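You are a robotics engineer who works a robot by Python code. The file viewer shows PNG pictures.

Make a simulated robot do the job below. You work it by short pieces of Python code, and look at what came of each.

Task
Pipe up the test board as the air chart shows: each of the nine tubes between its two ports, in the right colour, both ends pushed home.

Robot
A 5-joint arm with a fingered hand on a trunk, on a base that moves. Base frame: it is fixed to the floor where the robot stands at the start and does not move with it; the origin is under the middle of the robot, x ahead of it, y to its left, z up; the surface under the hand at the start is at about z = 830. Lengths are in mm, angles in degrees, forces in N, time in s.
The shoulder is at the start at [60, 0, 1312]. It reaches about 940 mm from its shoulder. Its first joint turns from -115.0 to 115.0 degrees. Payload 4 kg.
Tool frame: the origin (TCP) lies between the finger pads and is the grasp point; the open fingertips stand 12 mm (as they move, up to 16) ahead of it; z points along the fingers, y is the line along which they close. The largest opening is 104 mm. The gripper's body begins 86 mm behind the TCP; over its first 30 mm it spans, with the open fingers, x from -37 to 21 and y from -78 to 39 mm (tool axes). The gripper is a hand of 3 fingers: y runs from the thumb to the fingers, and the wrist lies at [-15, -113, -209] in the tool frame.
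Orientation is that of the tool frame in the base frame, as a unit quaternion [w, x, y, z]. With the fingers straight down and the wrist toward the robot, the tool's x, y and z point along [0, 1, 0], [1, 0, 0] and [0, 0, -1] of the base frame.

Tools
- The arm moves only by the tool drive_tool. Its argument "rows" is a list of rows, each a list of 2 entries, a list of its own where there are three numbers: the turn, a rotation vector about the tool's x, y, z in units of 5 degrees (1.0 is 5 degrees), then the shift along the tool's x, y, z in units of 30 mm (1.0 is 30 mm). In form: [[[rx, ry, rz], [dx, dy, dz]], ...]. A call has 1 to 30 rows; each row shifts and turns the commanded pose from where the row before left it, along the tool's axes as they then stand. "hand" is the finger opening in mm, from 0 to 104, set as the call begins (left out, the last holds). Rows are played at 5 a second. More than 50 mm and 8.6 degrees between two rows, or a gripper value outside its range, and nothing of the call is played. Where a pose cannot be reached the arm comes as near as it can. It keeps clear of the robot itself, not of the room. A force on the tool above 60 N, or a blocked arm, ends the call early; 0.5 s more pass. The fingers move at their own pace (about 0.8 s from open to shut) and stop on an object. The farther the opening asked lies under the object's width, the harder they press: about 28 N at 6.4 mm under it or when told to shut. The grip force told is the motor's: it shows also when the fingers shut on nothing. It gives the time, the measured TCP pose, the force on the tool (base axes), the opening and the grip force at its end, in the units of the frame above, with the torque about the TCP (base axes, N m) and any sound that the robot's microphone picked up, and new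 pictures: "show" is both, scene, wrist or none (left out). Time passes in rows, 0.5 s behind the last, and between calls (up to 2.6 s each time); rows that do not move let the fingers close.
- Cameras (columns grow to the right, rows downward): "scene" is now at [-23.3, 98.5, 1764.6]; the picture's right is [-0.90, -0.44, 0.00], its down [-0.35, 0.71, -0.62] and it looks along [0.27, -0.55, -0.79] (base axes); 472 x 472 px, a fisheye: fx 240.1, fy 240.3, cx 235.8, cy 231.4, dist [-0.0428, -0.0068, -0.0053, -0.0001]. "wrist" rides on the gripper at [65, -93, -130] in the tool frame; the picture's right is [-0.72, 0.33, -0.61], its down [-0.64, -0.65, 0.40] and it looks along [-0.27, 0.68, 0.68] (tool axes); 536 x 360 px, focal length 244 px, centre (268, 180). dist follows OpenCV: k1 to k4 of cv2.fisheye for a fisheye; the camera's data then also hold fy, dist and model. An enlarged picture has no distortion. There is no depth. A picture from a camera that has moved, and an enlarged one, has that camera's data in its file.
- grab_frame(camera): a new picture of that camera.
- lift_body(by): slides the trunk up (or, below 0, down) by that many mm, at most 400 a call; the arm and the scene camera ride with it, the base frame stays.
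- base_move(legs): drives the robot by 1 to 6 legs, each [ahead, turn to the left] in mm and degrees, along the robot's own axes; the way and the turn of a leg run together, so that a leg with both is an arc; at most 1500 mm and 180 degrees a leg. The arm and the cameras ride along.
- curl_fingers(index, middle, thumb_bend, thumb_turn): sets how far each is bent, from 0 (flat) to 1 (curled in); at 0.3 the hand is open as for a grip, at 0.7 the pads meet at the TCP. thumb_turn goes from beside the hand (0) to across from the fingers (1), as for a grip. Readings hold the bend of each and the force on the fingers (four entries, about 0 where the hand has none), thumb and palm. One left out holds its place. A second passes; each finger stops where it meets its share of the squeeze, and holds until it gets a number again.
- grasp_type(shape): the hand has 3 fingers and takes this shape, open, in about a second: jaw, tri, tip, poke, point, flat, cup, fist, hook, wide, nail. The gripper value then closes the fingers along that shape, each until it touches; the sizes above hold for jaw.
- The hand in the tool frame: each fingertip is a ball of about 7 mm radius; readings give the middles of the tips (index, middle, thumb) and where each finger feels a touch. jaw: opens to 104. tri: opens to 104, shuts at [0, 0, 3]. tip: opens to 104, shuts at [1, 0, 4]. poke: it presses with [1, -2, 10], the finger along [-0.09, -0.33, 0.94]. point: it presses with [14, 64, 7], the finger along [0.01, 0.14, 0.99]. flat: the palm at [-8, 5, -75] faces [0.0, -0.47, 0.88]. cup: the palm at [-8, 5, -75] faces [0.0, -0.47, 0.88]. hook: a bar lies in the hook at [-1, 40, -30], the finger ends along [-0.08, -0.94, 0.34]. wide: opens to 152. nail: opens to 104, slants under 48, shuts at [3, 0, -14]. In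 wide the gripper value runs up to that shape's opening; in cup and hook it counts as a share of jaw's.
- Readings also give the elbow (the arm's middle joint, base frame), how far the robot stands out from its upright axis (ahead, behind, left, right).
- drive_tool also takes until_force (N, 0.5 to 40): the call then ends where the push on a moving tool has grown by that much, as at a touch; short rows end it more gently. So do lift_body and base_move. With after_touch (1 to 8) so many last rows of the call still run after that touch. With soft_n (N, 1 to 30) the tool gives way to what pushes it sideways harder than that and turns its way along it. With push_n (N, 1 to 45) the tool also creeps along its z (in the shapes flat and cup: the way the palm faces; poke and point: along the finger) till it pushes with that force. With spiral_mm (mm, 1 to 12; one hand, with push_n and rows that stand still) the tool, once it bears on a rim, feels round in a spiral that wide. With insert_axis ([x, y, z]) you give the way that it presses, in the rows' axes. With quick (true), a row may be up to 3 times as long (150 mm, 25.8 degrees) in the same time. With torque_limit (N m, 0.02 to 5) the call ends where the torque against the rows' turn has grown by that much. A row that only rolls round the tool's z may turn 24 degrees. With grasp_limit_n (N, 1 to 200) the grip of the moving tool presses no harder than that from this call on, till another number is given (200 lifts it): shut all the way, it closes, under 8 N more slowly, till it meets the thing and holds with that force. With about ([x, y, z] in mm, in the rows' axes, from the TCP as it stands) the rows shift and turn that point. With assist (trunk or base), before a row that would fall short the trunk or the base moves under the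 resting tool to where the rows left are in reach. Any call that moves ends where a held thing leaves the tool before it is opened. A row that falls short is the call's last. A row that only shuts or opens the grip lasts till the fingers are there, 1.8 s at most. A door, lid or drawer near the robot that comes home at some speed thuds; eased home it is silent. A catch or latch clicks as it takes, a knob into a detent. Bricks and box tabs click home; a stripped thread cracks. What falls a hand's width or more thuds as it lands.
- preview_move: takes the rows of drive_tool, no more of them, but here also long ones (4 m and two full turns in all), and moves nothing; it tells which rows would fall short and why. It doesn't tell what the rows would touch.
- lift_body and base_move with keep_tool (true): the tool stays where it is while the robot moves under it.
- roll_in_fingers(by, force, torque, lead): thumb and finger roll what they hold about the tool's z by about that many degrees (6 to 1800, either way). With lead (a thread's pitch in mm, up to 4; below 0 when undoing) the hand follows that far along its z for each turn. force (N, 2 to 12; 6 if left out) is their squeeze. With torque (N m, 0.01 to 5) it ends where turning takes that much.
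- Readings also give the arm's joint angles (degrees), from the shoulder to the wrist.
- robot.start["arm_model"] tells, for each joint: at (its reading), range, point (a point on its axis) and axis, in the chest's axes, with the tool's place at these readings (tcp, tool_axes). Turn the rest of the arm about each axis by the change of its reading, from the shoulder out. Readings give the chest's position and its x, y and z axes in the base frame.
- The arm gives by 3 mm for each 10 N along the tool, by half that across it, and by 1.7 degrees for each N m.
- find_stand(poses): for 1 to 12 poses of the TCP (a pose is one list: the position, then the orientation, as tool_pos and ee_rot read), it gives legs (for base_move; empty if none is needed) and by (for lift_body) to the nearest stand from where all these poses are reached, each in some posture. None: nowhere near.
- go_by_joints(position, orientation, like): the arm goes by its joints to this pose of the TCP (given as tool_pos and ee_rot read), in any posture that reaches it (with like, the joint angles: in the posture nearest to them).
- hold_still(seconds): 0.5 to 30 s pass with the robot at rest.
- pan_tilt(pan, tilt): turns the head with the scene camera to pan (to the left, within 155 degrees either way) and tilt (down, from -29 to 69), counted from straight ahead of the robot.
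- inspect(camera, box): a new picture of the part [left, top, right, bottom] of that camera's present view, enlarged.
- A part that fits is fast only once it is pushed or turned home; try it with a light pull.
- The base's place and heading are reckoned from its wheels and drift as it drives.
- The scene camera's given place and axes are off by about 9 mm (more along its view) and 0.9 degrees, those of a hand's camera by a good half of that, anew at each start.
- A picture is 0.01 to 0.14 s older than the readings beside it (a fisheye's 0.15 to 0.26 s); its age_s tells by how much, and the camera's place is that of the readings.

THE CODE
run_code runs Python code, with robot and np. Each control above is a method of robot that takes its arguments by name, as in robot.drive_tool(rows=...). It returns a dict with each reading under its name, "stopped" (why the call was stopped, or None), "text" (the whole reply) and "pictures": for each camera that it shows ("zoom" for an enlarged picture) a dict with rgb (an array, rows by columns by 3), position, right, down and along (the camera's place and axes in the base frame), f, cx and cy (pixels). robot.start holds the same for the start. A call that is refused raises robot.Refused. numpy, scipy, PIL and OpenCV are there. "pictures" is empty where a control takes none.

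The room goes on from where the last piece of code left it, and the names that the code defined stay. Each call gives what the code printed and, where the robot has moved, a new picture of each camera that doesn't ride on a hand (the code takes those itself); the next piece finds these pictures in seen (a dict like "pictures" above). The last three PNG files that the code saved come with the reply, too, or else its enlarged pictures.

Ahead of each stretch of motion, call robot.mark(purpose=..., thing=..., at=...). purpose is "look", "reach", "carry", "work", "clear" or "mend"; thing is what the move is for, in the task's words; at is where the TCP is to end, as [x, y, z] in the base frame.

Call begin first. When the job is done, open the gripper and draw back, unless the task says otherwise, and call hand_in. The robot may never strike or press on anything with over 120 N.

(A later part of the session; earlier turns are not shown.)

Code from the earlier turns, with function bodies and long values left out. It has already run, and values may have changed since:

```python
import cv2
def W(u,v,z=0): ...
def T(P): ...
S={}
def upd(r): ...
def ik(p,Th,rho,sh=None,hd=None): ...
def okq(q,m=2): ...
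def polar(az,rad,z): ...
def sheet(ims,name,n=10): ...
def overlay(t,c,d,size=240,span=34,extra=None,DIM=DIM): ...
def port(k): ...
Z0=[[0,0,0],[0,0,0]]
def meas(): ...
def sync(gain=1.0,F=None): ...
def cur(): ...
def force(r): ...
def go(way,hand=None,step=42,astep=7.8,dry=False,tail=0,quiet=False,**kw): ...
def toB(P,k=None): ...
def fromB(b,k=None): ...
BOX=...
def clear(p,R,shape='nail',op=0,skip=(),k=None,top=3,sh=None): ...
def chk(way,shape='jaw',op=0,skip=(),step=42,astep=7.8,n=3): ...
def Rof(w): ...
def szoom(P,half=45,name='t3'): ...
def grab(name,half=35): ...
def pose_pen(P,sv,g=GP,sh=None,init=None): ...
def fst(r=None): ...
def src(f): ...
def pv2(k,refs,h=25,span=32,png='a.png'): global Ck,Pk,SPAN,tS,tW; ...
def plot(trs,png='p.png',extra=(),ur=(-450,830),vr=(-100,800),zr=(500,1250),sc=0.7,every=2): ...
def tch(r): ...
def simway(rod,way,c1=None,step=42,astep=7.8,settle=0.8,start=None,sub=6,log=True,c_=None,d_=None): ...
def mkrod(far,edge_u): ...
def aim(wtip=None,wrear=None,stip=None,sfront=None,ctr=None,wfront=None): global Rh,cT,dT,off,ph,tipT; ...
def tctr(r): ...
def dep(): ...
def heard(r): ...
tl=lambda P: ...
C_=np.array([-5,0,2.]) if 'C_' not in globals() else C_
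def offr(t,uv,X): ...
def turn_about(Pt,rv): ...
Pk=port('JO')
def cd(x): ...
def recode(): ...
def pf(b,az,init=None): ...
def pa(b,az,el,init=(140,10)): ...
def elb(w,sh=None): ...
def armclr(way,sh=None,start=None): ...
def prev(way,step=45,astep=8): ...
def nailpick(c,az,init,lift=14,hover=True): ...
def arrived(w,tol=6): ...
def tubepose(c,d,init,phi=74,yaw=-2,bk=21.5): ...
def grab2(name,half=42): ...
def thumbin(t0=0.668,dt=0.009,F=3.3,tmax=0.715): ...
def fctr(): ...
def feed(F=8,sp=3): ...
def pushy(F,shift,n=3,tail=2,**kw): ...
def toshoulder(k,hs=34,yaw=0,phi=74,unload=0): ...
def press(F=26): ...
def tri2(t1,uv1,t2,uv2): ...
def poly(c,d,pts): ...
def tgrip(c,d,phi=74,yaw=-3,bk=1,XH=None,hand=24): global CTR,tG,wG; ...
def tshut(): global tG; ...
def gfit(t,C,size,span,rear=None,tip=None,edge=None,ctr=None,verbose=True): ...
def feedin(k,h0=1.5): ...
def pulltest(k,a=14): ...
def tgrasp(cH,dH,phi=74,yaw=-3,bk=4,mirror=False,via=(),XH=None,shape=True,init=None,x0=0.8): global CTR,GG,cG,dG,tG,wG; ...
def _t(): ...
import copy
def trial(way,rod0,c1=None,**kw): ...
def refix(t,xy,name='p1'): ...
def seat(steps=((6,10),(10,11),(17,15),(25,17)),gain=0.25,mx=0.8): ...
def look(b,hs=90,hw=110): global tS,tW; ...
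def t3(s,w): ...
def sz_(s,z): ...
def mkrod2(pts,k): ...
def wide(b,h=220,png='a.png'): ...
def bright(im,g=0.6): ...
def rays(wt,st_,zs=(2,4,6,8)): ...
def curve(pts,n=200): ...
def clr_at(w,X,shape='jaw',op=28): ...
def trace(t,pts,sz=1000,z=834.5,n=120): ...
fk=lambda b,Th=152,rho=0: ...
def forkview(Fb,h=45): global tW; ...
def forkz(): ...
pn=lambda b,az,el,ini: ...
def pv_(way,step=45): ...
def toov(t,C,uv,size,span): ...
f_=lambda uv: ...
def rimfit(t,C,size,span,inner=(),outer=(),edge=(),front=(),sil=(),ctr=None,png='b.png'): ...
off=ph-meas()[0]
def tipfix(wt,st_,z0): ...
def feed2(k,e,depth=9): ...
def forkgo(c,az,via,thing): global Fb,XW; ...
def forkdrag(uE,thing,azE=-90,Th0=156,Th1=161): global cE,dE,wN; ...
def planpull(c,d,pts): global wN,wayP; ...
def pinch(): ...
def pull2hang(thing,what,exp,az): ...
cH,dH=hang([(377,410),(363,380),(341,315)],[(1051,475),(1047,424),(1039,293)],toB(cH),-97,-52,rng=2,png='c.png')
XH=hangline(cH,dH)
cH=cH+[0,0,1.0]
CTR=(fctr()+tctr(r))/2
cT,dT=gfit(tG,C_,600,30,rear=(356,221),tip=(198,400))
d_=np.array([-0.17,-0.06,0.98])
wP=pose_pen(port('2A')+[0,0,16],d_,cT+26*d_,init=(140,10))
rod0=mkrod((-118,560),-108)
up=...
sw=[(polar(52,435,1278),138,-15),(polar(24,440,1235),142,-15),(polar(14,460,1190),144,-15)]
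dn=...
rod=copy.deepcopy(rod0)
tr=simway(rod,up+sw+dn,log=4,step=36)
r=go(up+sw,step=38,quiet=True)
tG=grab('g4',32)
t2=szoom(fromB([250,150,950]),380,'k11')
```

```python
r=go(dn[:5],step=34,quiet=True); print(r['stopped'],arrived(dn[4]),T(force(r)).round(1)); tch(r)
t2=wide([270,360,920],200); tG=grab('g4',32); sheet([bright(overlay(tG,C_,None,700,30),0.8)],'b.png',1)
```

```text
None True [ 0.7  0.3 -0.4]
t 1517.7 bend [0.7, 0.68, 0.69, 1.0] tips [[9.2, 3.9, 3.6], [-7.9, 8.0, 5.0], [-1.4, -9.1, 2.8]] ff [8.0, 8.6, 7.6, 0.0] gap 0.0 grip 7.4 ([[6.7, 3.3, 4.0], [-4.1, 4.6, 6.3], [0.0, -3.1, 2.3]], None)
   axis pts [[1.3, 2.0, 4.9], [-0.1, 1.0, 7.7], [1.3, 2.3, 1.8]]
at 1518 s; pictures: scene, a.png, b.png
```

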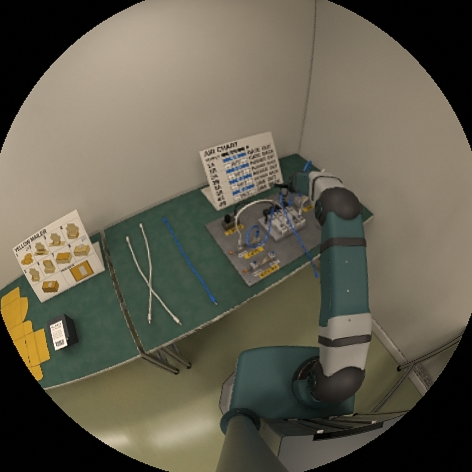

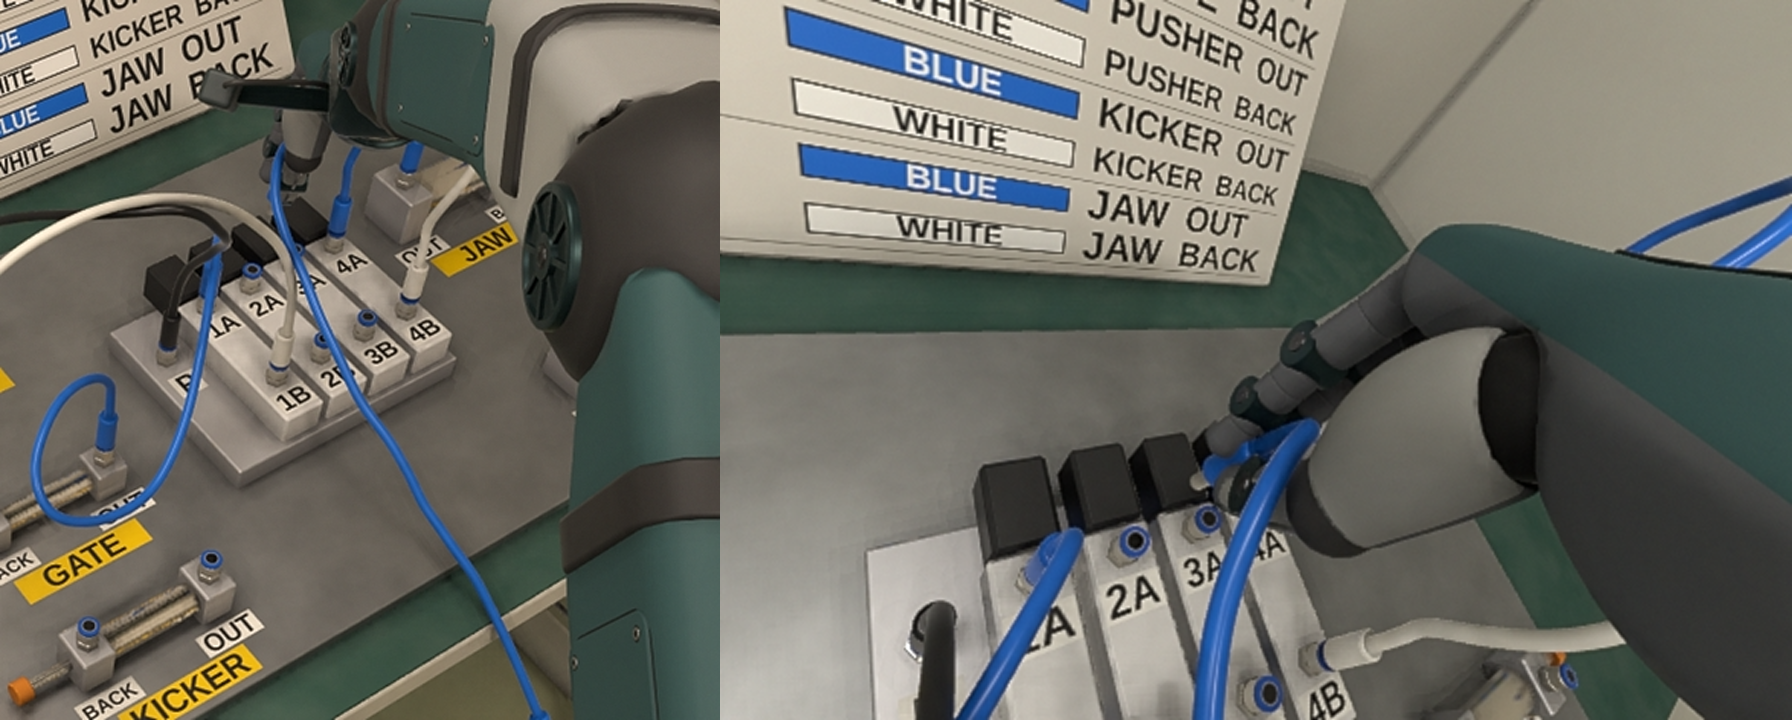

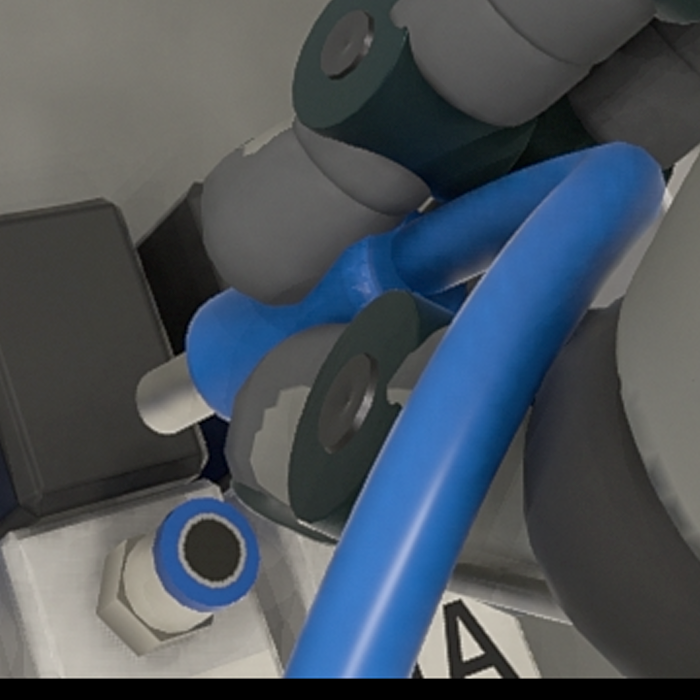

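```python
CTR=(fctr()+tctr(r))/2; print(CTR.round(1)); dT=np.array([-0.05,0.02,1.0])
cT,dT=gfit(tG,C_,700,30,rear=(405,286),tip=(166,404)); tipT=cT+26*dT
wP=pose_pen(port('2A')-off+[0,0,14],dT,tipT,init=cur()[1:]); print(np.round(wP[1:]),ik(*wP).round(),clear(wP[0],Rof(wP),'jaw',0))
r=go([(wP[0]+W(6,0,10),wP[1],wP[2]),wP],step=12,astep=5,quiet=True); tch(r); print(T(force(r)).round(1))
pv2('2A',['2A','3A'],h=20,span=34)
```

```text
[0.2 1.6 4.2]
c [0.  1.7 9.8] d [-0.04  0.01  1.  ] tip [-1.   2.  35.8] cost 0.3
[144.   4.] [-8. 62. 62. 20.  4.] [('thumb-1At', 14.8), ('thumb-1A', 21.7), ('thumb-1Bt', 24.9)]
t 1519.9 bend [0.7, 0.68, 0.69, 1.0] tips [[9.2, 3.9, 3.6], [-7.9, 8.0, 5.0], [-1.4, -9.1, 2.8]] ff [8.6, 8.7, 8.0, 0.0] gap 0.0 grip 7.1 ([[6.1, 3.2, 4.3], [-4.9, 4.6, 6.5], [-0.6, -4.0, 3.3]], None)
   axis pts [[0.8, 2.0, 5.5], [-1.4, 0.6, 8.3], [0.3, 1.5, 3.8]]
[-0.3 -1.2  0.4]
p1 [[-2.5, 0.5]]
p2 [[-1.9, 0.9], [-1.8, 1.0]]
at 1522 s; pictures: scene, a.png
```

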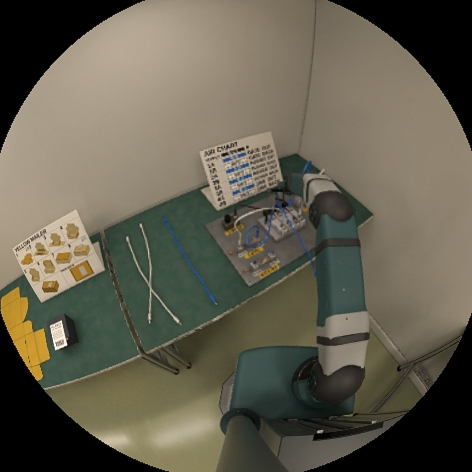

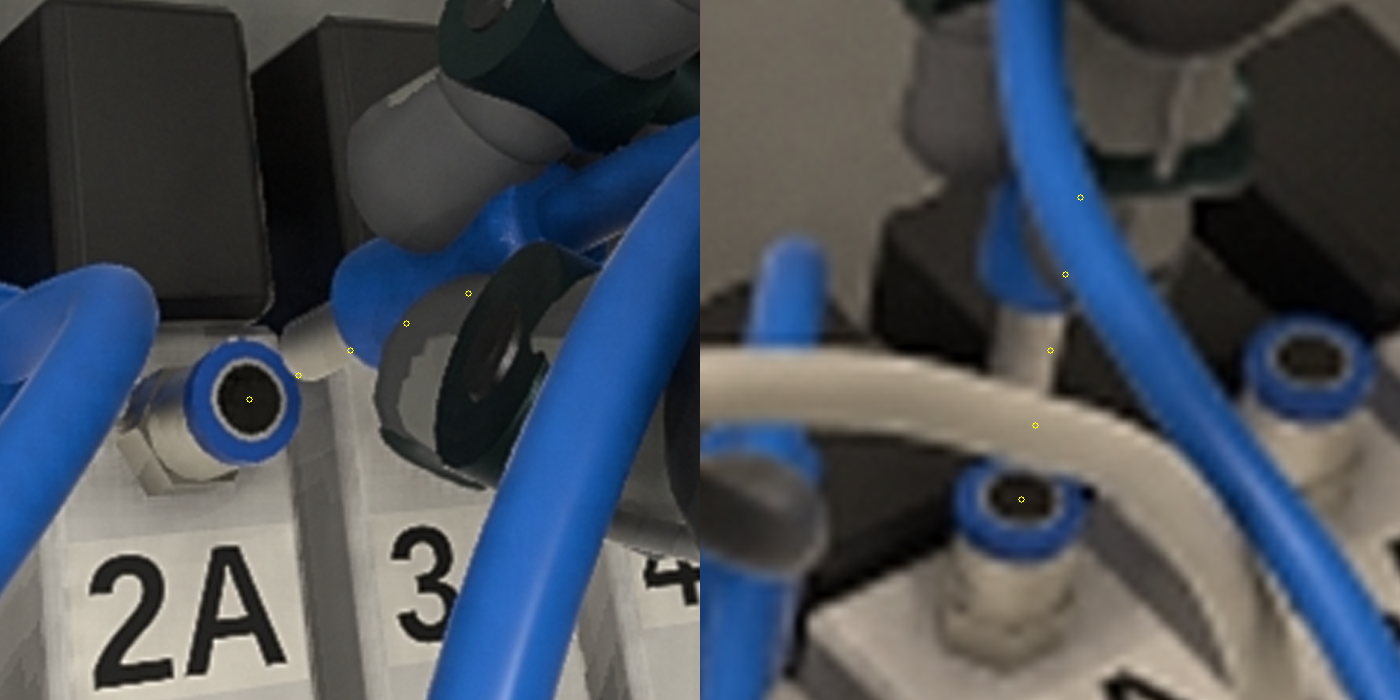

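```python
CTR=(fctr()+tctr(r))/2
aim(wtip=(303,354),wrear=(550,225),sfront=(1035,274))
w=pose_pen(Pk-off+[0,0,3],dT,tipT,init=cur()[1:]); print(np.round(w[1:]),T(w[0]-S['p']).round(1),clear(w[0],Rof(w),'jaw',0))
r=go([w],step=8,astep=5,quiet=True); print(T(force(r)).round(1),dep())
pv2('2A',['2A','3A'],h=8,span=24)
```

```text
cT [0.5 1.5 8.8] dT [-0.01 -0.03  1.  ] tip-port [-2.2  1.1 15.3] lean [-0.05 -0.02 -1.  ] off [ 2.  -0.7  0.7] cost 2.0
[141.   1.] [  1.   -1.8 -11.9] [('thumb-1At', 15.3), ('thumb-1A', 15.7), ('thumb-1Bt', 20.9)]
[-0.9 -0.2 -0.3] [-0.3  1.5  4.2]
p1 [[-2.0, 1.8]]
p2 [[-1.5, 1.2], [-1.8, 1.1]]
at 1527 s; pictures: scene, b.png, a.png
```

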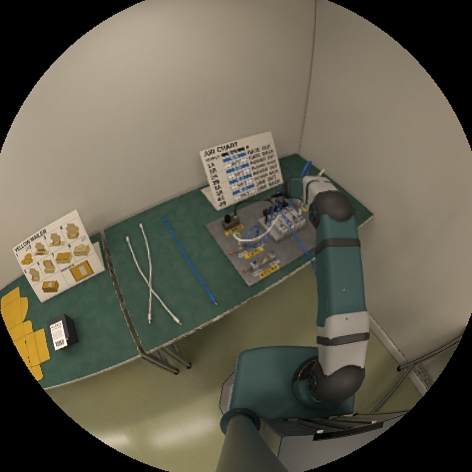

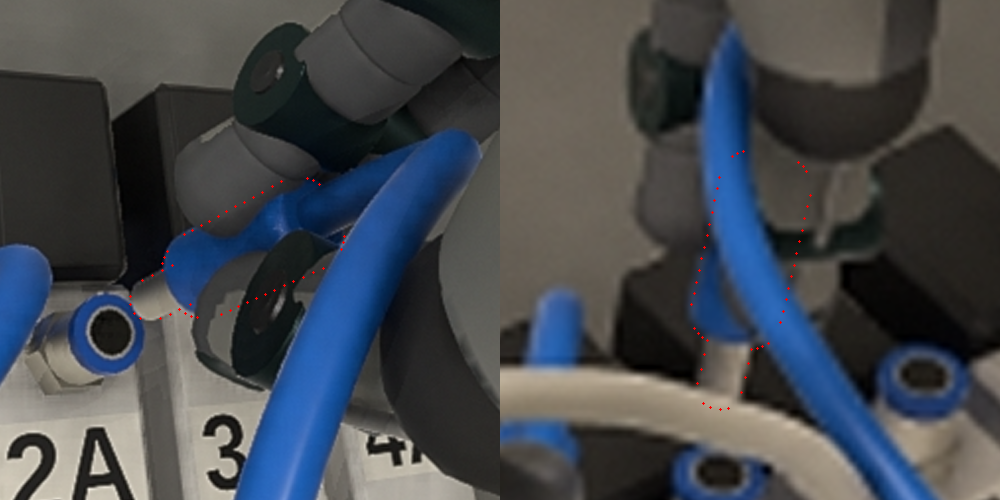

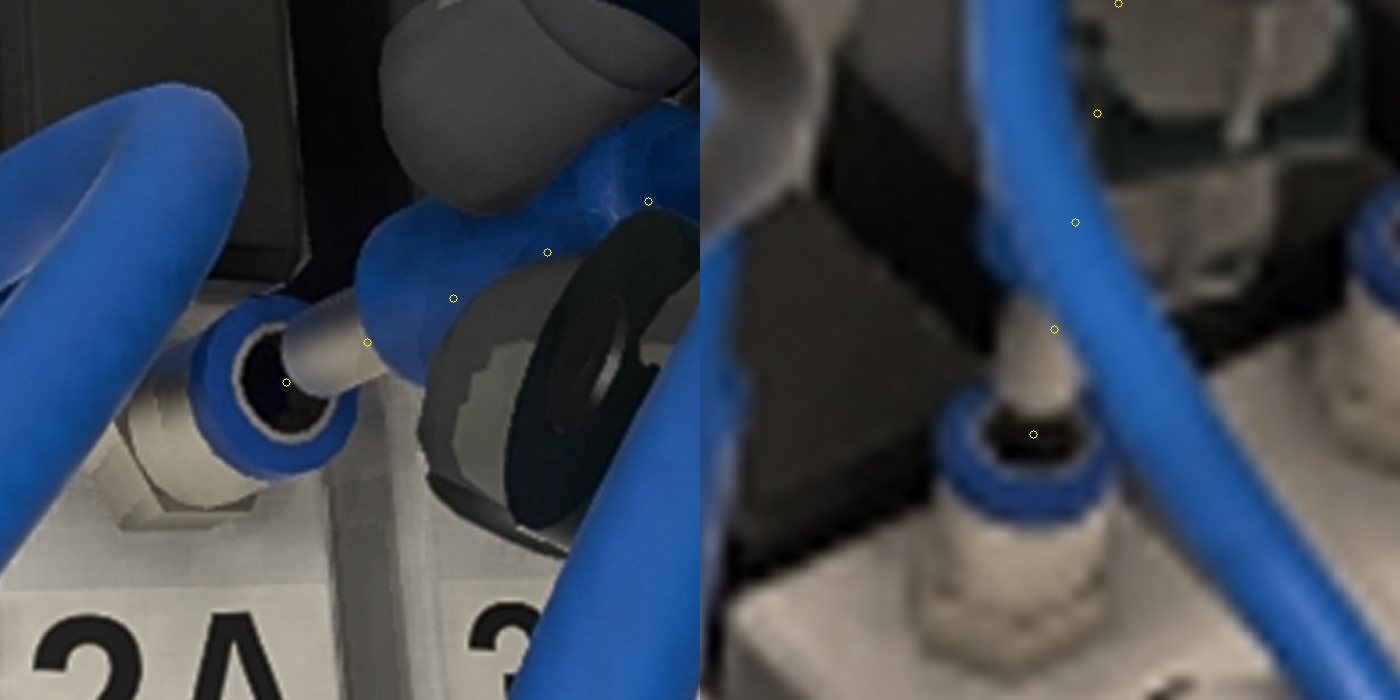

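```python
rays((318,355),(1040,388),(2,3,4,5)); e=tipfix((318,355),(1040,388),dep()[2])
r=feed2('2A',e); pv2('2A',['3A'],h=8,span=24)
```

```text
[1.5 1.3 2. ] [0.8 1.  3. ] [0.2 0.8 4. ] [-0.5  0.5  5. ] 
[1.7 1.7 2. ] [1. 1. 3.] [0.2 0.4 4. ] [-0.6 -0.3  5. ] 
tip [0.4 0.7 3.7] cost 0.2
[ 0.4 -0.6 -3.7] [-0.6  0.8  0.9] stopped in row 5: the force on the tool changed by as much as was asked; the commanded pose now lies on the row's line, as far along as the tool got
t 1530.0 bend [0.7, 0.68, 0.69, 1.0] tips [[9.2, 3.9, 3.6], [-7.9, 8.0, 5.0], [-3.3, -10.7, 3.3]] ff [9.5, 9.5, 8.4, 0.0] gap 0.0 grip 6.3 ([[4.9, 3.1, 4.5], [-4.7, 5.7, 7.4], [-1.2, -5.1, 2.7]], "stopped in row 5: the force on the tool changed by as much as was asked; the commanded pose now lies on the row's line, as far along as the tool got")
p1 []
p2 [[-1.8, 1.0]]
at 1530 s; pictures: scene, a.png
```

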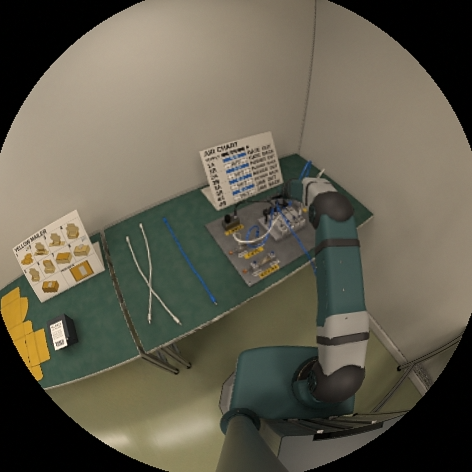

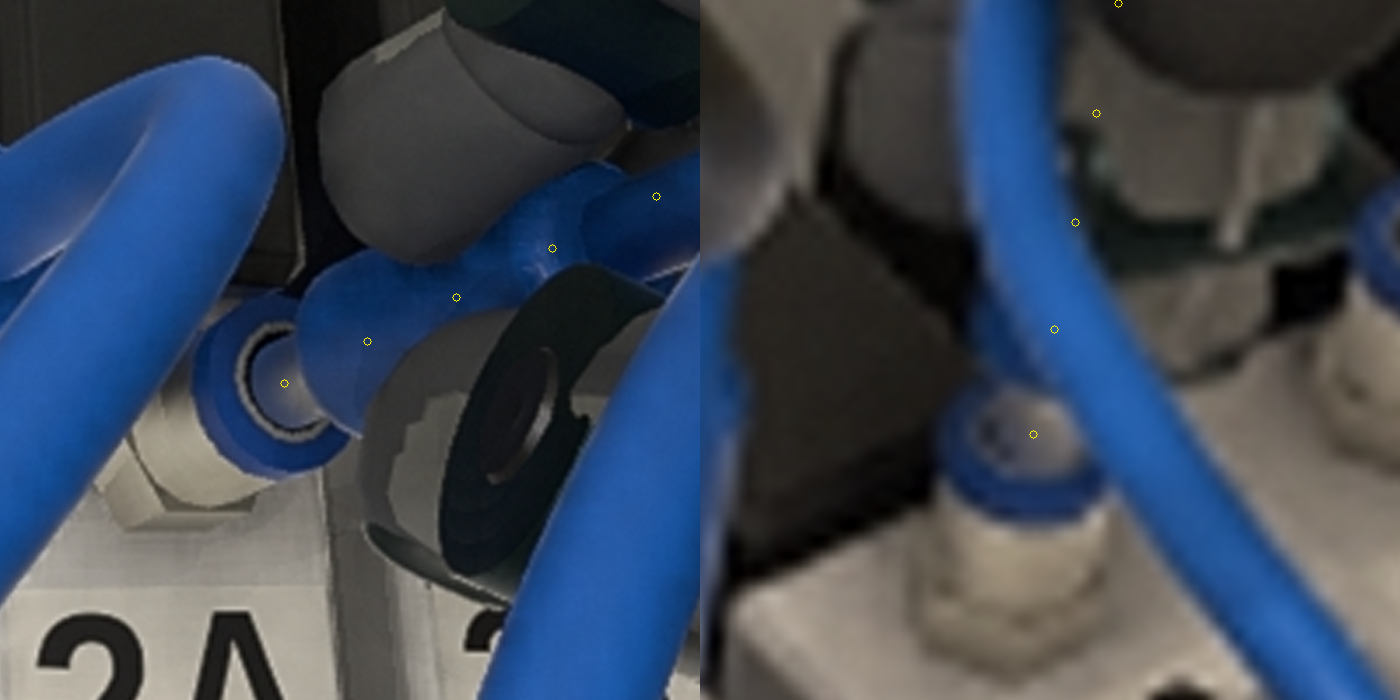

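```python
r=seat(steps=((6,10),(10,12),(17,15),(25,17)))
pv2('2A',['3A'],h=8,span=24)
```

```text
[ 0.6 -0.2 -6.7] [ 0.6 -1.4  3.7] None []
t 1531.4 bend [0.7, 0.68, 0.7, 1.0] tips [[10.1, 3.9, 4.0], [-7.9, 8.0, 5.0], [-2.6, -8.9, 3.4]] ff [8.4, 9.7, 11.7, 0.1] gap 0.0 grip 10.1 ([[3.7, 3.1, 3.7], [-4.9, 4.3, 6.0], [-0.7, -3.6, 3.2]], None)
[ 1.2 -0.8 -9. ] [-0.7  1.   8.5] None []
t 1532.5 bend [0.7, 0.68, 0.69, 1.0] tips [[10.1, 3.9, 4.0], [-7.9, 8.0, 5.0], [-3.2, -9.3, 3.1]] ff [11.0, 11.5, 12.8, 0.0] gap 0.0 grip 12.3 ([[5.0, 2.3, 3.6], [-5.2, 4.3, 5.9], [-0.8, -4.5, 3.2]], None)
[ -2.2  -2.3 -17.2] [-5.9 -6.2 12.1] None []
t 1534.0 bend [0.73, 0.71, 0.71, 1.0] tips [[7.1, -3.2, 1.9], [-9.8, 3.6, 3.0], [-2.4, -4.3, 2.1]] ff [18.1, 17.9, 16.1, 0.0] gap 0.0 grip 14.9 ([[4.9, 4.3, 4.2], [-6.4, 5.2, 0.2], [-3.2, -0.9, 2.5]], None)
stop
p1 []
p2 [[-2.5, 1.6]]
at 1534 s; pictures: scene, a.png
```

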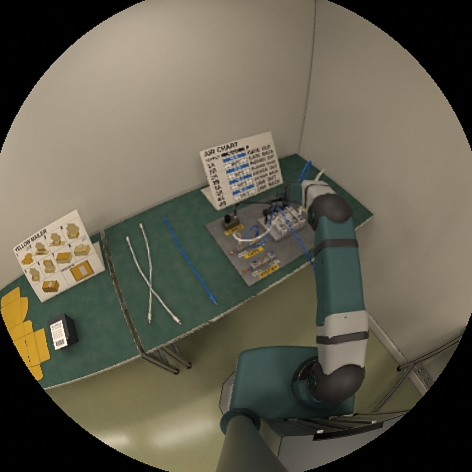

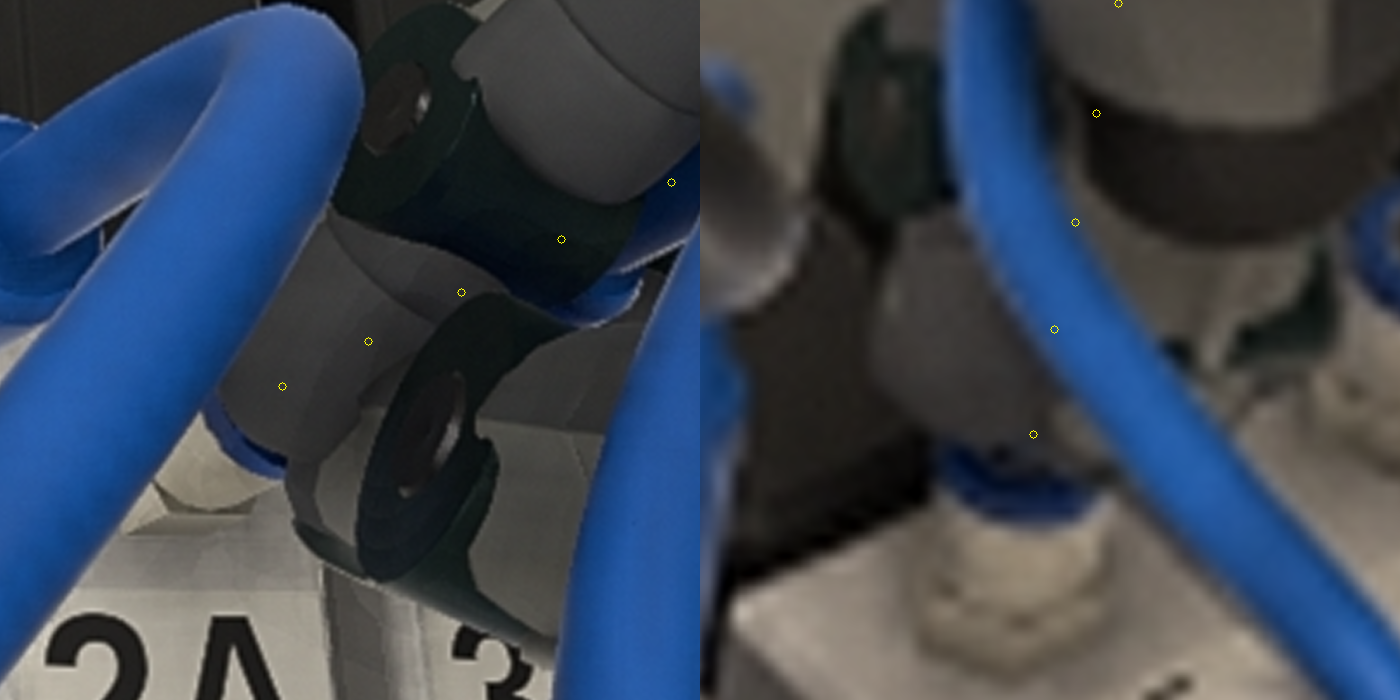

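```python
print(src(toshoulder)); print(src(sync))
robot.mark(purpose='mend',thing='tube at 2A',at=[float(x) for x in S['p']+[0,0,6]])
r=pushy(2.5,W(-1.8,-2.0,0),n=3,tail=3,grasp_limit_n=8)
pv2('2A',['3A'],h=14,span=28)
```

```text
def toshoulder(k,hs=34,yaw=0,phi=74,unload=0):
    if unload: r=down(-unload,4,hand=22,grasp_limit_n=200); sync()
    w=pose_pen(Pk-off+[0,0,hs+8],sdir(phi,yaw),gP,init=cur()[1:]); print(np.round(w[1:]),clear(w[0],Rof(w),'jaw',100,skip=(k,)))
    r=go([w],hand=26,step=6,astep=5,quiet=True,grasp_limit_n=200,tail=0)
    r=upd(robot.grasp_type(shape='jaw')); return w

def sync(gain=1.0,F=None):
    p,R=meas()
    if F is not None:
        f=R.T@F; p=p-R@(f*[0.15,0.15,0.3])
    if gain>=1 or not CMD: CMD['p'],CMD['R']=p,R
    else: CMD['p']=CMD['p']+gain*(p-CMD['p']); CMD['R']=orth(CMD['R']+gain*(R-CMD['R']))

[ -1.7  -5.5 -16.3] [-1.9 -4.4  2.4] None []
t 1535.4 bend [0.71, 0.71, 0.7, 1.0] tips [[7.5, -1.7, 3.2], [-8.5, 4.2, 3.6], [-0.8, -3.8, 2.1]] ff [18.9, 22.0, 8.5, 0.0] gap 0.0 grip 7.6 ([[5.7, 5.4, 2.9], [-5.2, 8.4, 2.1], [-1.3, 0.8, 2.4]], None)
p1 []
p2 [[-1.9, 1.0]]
at 1536 s; pictures: scene, a.png
```

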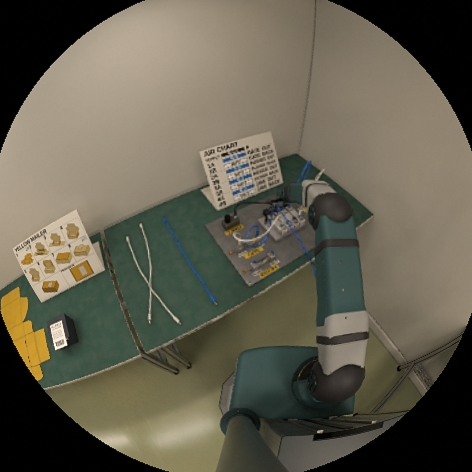

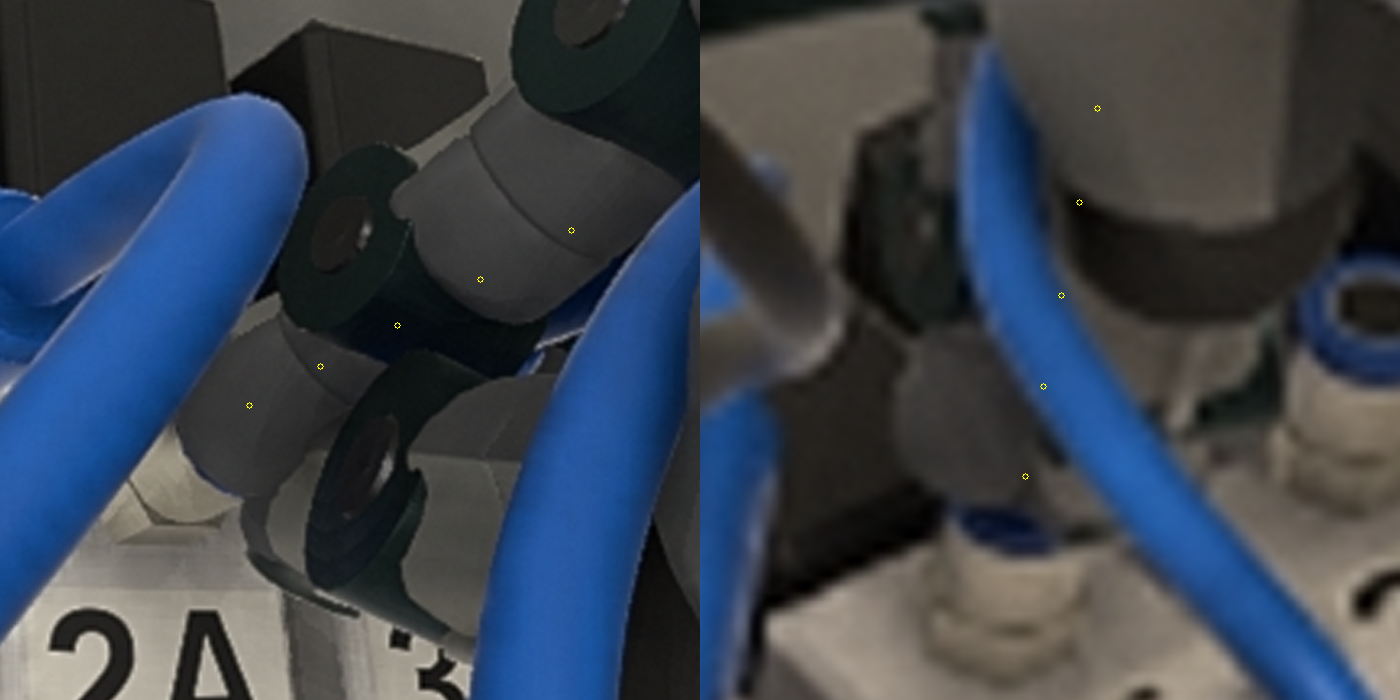

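```python
robot.mark(purpose='work',thing='tube into 2A',at=[float(x) for x in S['p']-[0,0,7]])
r=pushy(14,np.zeros(3),n=1,tail=4,grasp_limit_n=4)
if not heard(r) and np.linalg.norm(np.array(r['wrist_force'])[:2])<5 and dep()[2]>-24:
    f=np.array(r['wrist_force']); f[2]=0; sh_=f*0.2
    r=pushy(22,sh_*min(1,0.8/max(1e-6,np.linalg.norm(sh_))),n=2,tail=4,grasp_limit_n=4)
pv2('2A',['3A'],h=14,span=28)
```

```text
[ -0.4  -4.1 -18.6] [-0.9 -4.7 12.4] None []
t 1536.7 bend [0.72, 0.71, 0.7, 1.0] tips [[7.3, -4.0, 2.4], [-8.7, 1.5, 3.4], [-1.3, -5.7, 3.3]] ff [11.7, 15.2, 7.3, 0.0] gap 0.0 grip 3.8 ([[6.9, 2.9, 1.2], [-5.1, 6.5, 0.0], [-0.4, -0.8, 3.3]], None)
[ -0.1  -4.9 -26. ] [-4.9 -3.3 18.7] None []
t 1538.1 bend [0.72, 0.71, 0.7, 1.0] tips [[7.3, -5.1, 0.8], [-8.7, 2.4, 4.3], [-2.4, -5.1, 3.2]] ff [15.6, 12.0, 0.0, 0.0] gap 0.0 grip 3.7 ([[3.8, 4.3, -17.8], [-5.7, 7.1, 0.0], None], None)
p1 []
p2 []
at 1538 s; pictures: scene, a.png
```

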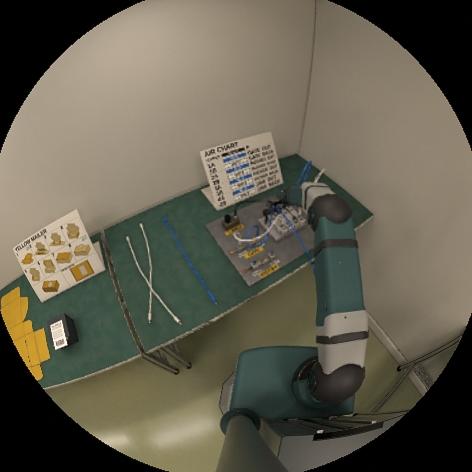

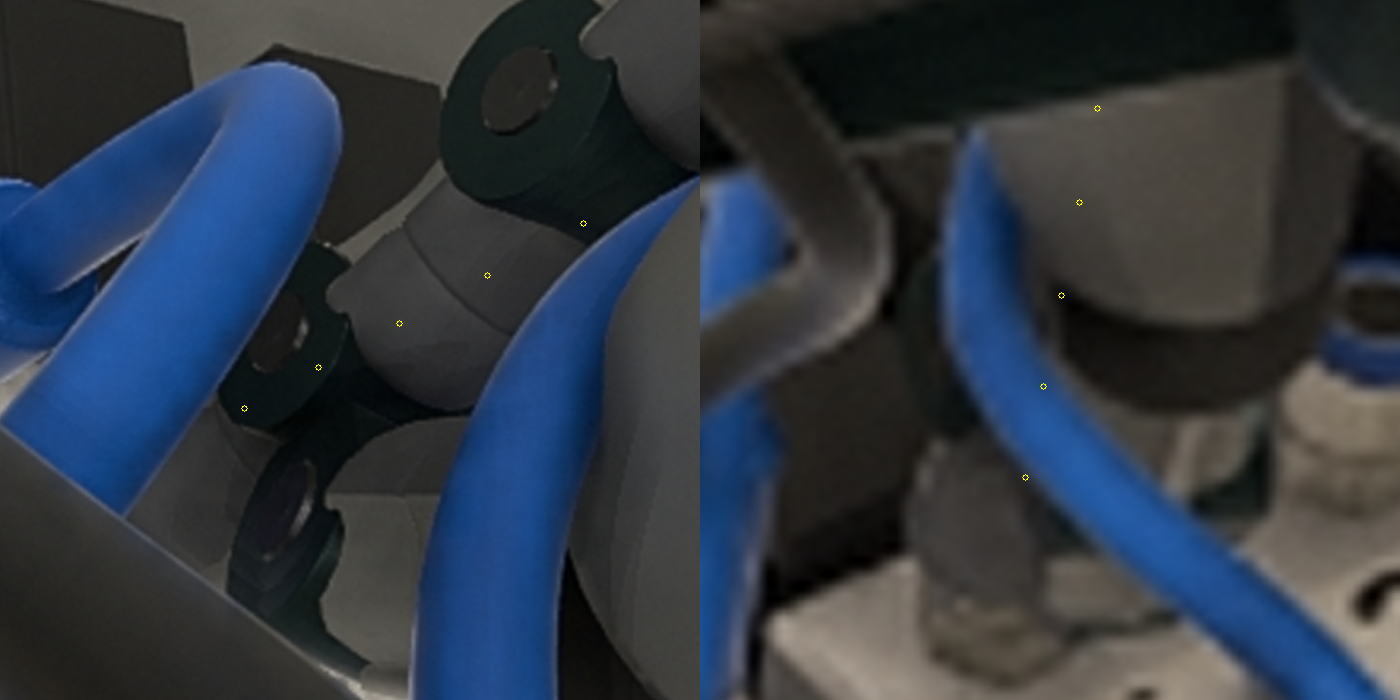

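```python
r=pushy(26,W(-0.8,-0.5,0),n=2,tail=2,grasp_limit_n=4)
t2=wide([290,450,930],90)
```

```text
[ -0.7  -4.2 -27.1] [-4.  -4.5 25.1] None []
t 1539.6 bend [0.72, 0.72, 0.7, 1.0] tips [[7.3, -5.1, 0.8], [-9.5, 1.8, 3.3], [-1.8, -5.8, 2.5]] ff [16.7, 20.2, 0.0, 0.1] gap 0.0 grip 4.0 ([[3.7, 4.7, -20.4], [-4.7, 6.1, 2.5], None], None)
at 1540 s; pictures: scene, a.png
```

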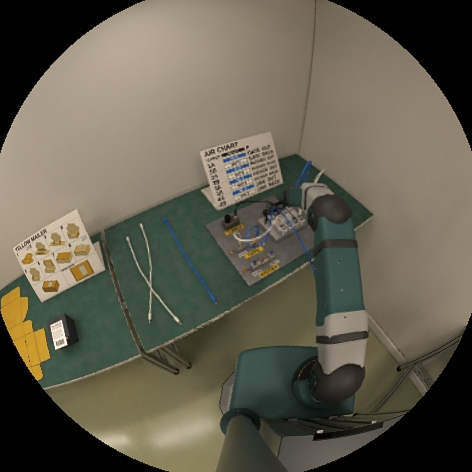

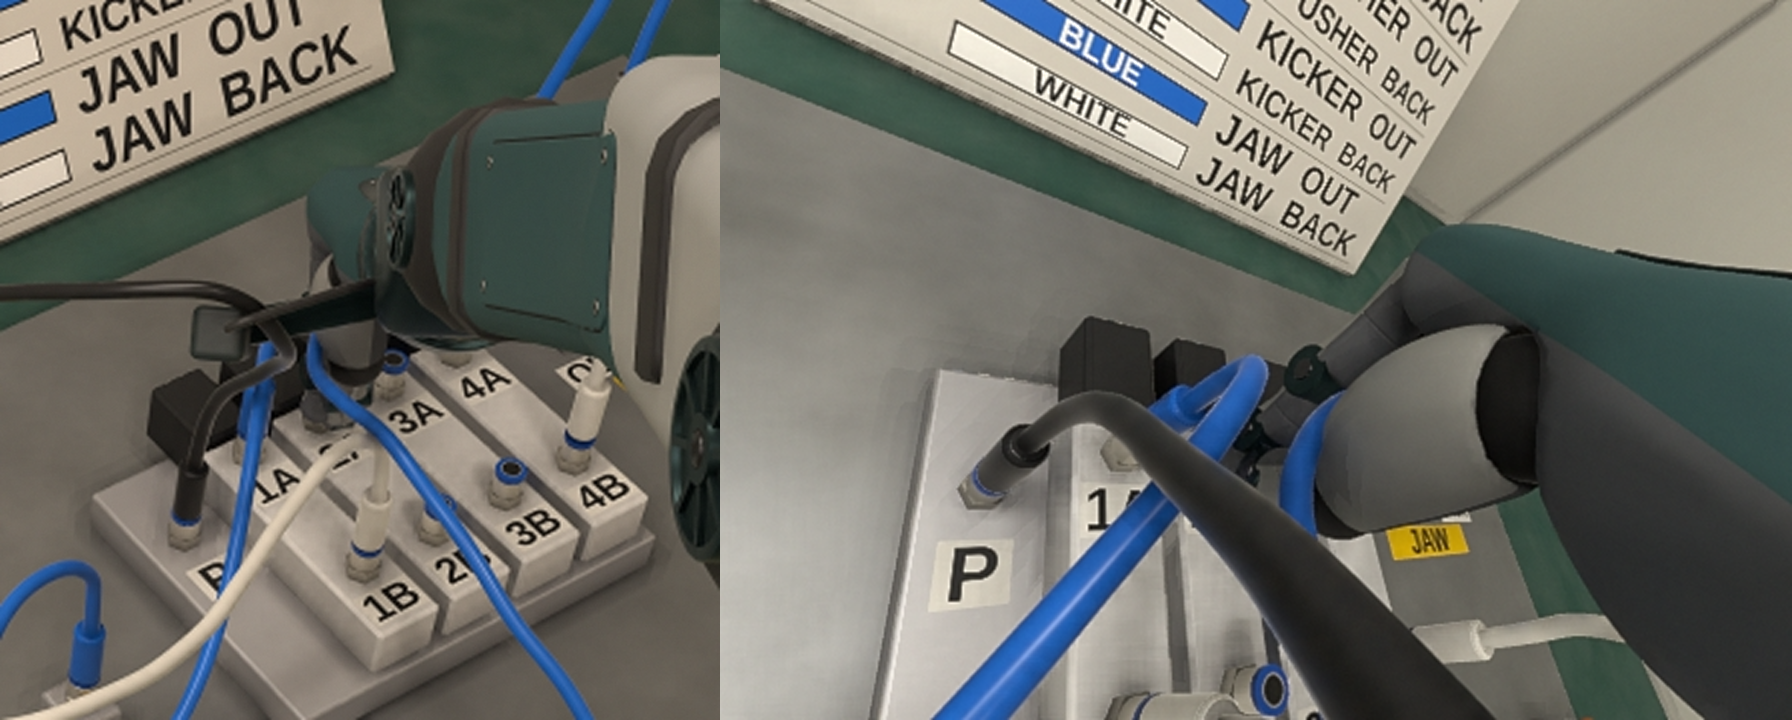

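```python
robot.mark(purpose='mend',thing='tube at 2A',at=[float(x) for x in S['p']+[0,0,12]])
r=pushy(2,W(0,0,0),n=1,tail=3,grasp_limit_n=4)
r=upd(robot.drive_tool(rows=[Z0]*4,hand=28,grasp_limit_n=200)); fst(r); print(T(force(r)).round(1),dep(),heard(r)); sync()
pv2('2A',['3A'],h=14,span=28)
```

```text
[ -0.8  -5.  -27.3] [-4.  -2.6  4.1] None []
t 1541.4 bend [0.72, 0.71, 0.7, 1.0] tips [[7.5, -5.0, 0.7], [-9.1, 3.2, 3.9], [-2.1, -4.7, 2.7]] ff [8.9, 10.3, 0.1, 0.0] gap 0.0 grip 4.4 ([[4.8, 6.2, -19.0], [-5.5, 6.8, 0.2], None], None)
t 1543.9 bend [0.74, 0.66, 0.64, 1.0] tips [[5.5, -2.7, -2.2], [-10.4, 14.0, 1.8], [0.7, -13.5, 2.3]] ff [26.8, 10.9, 0.1, 0.1] gap 15.1 grip 2.1 ([[4.2, 12.3, -12.2], [-5.7, 15.8, 0.9], None], None)
[-17.  -15.2   5.6] [ -6.2  -9.7 -25.8] []
p1 []
p2 []
at 1544 s; pictures: scene, a.png
```

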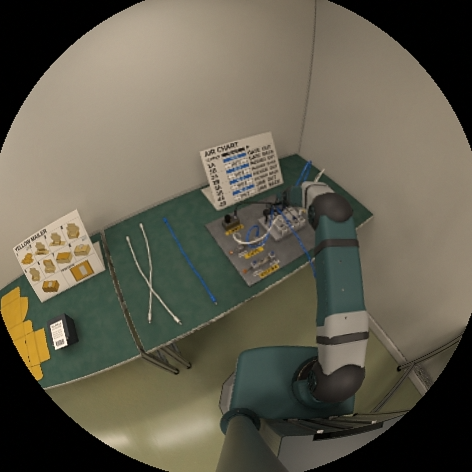

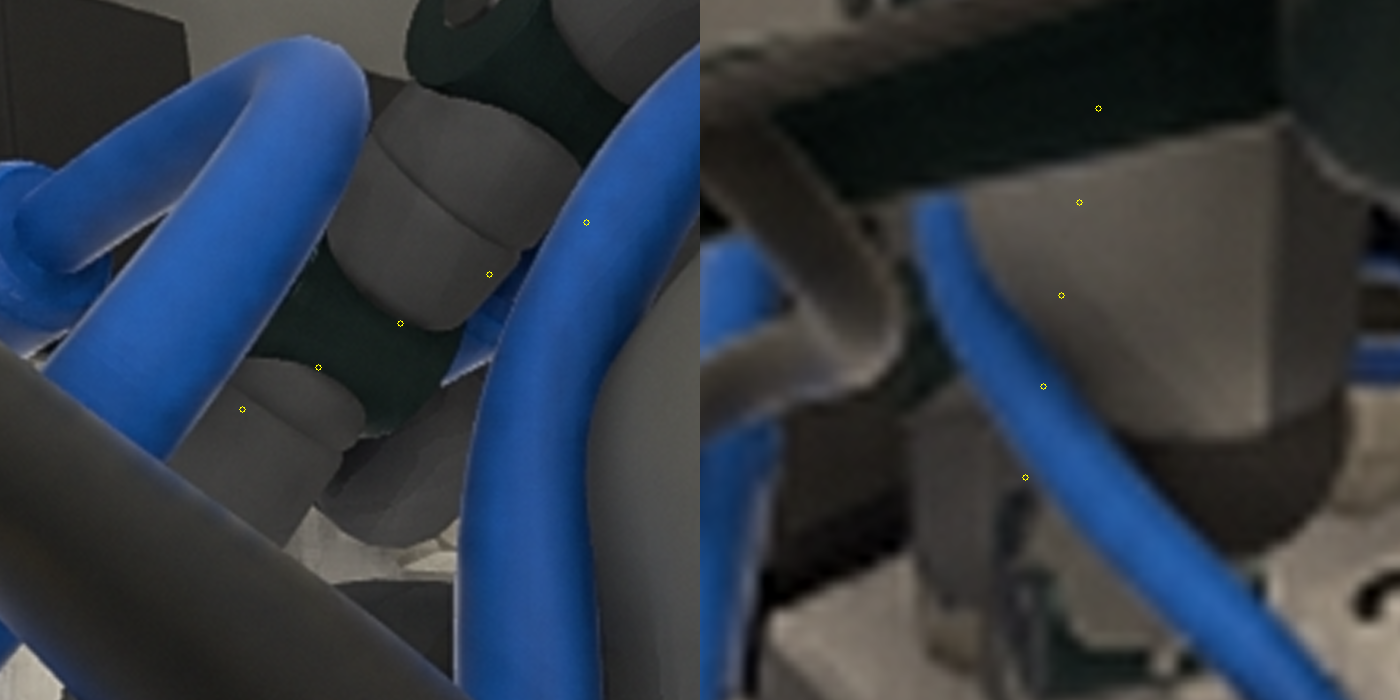

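```python
r=upd(robot.curl_fingers(index=0.76,middle=0.60)); fst(r); print(T(force(r)).round(1),dep(),heard(r)); sync(1,force(r))
print(BOX.keys()); print({k:BOX[k] for k in BOX if k in ('valves','coils','sol','solenoids')})
pv2('2A',['3A'],h=14,span=28)
```

```text
t 1545.3 bend [0.76, 0.61, 0.65, 1.0] tips [[4.4, -7.6, -5.8], [-10.1, 20.3, 1.8], [-1.1, -15.7, 2.9]] ff [12.0, 0.7, 0.1, 0.0] gap 0.4 grip 6.3 ([[4.1, 11.6, -16.6], [-5.6, 14.7, 2.8], None], None)
[-16.   -4.    3.1] [ -4.   -6.7 -27.6] []
dict_keys(['table', 'board', 'mbase', 'valves', 'solen', 'supply', 'gate', 'kicker', 'jaw', 'pusher', 'wallR', 'wallB', 'chart0', 'chart1', 'chart2', 'chart3', 'chart4', 'chart5', 'chart6', 'chart7'])
{'valves': (245, 383, 361, 479, 841, 881)}
p1 []
p2 [[-1.3, 0.6]]
at 1545 s; pictures: scene, a.png
```

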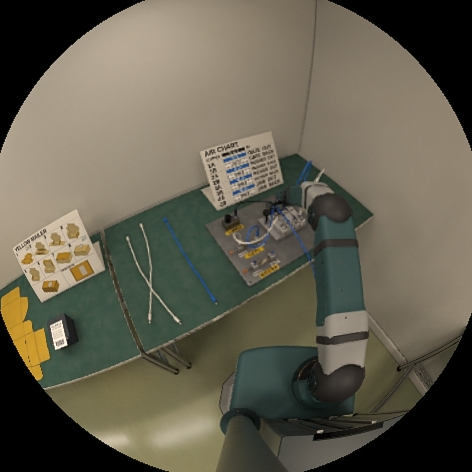

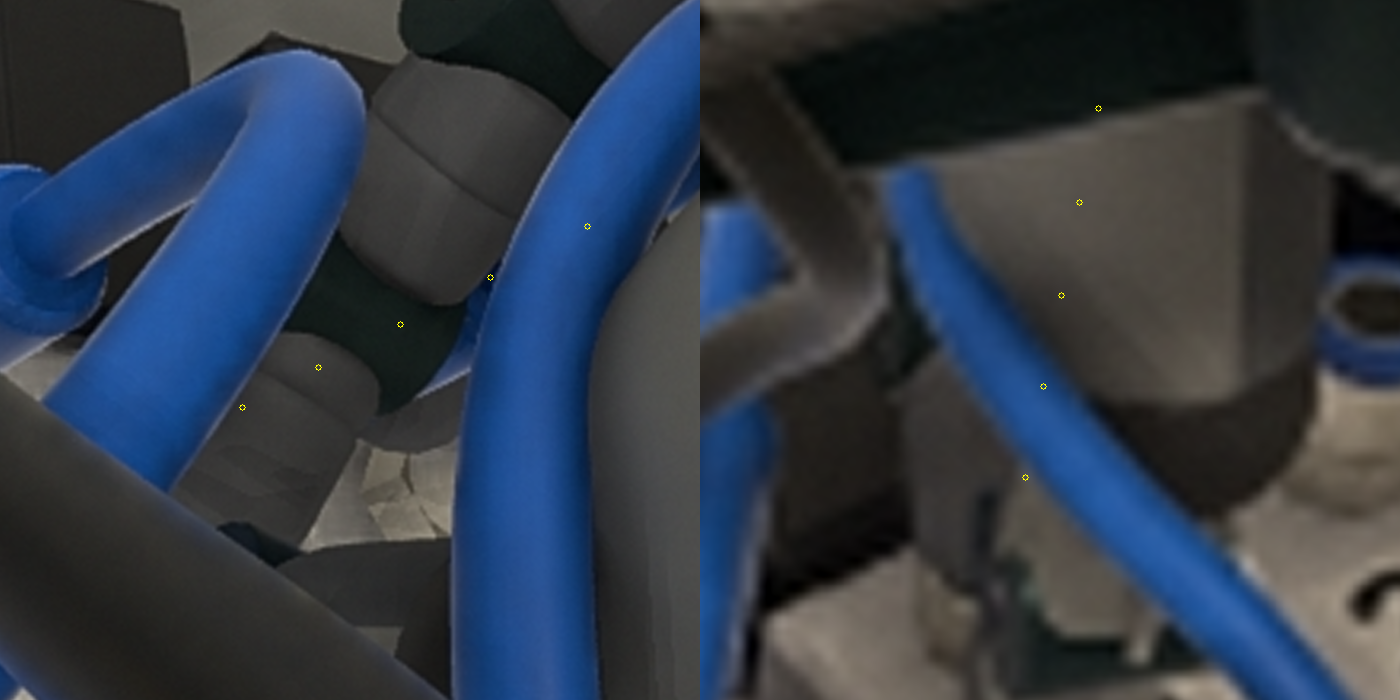

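```python
p0,th,rh=cur(); r=go([(p0+W(-6.5,-0.8,1.0),th,rh)],step=2.5,quiet=True,tail=1); fst(r); print(T(force(r)).round(1),dep(),heard(r),r['stopped'])
pv2('2A',['3A'],h=14,span=28)
```

```text
t 1546.7 bend [0.76, 0.64, 0.65, 1.0] tips [[5.8, -7.3, -3.5], [-10.1, 17.7, 2.5], [-0.9, -15.1, 2.2]] ff [2.0, 5.9, 0.1, 0.0] gap 0.4 grip 3.5 ([[3.8, 9.2, -16.3], [-6.6, 13.6, 1.6], None], 'stopped in row 4: the held thing left the tool; the commanded pose is now the measured one')
[ 3.8  2.5 -0.2] [ -6.3  -5.8 -27.1] [] stopped in row 4: the held thing left the tool; the commanded pose is now the measured one
p1 []
p2 [[-2.2, 0.6]]
at 1548 s; pictures: scene, a.png
```

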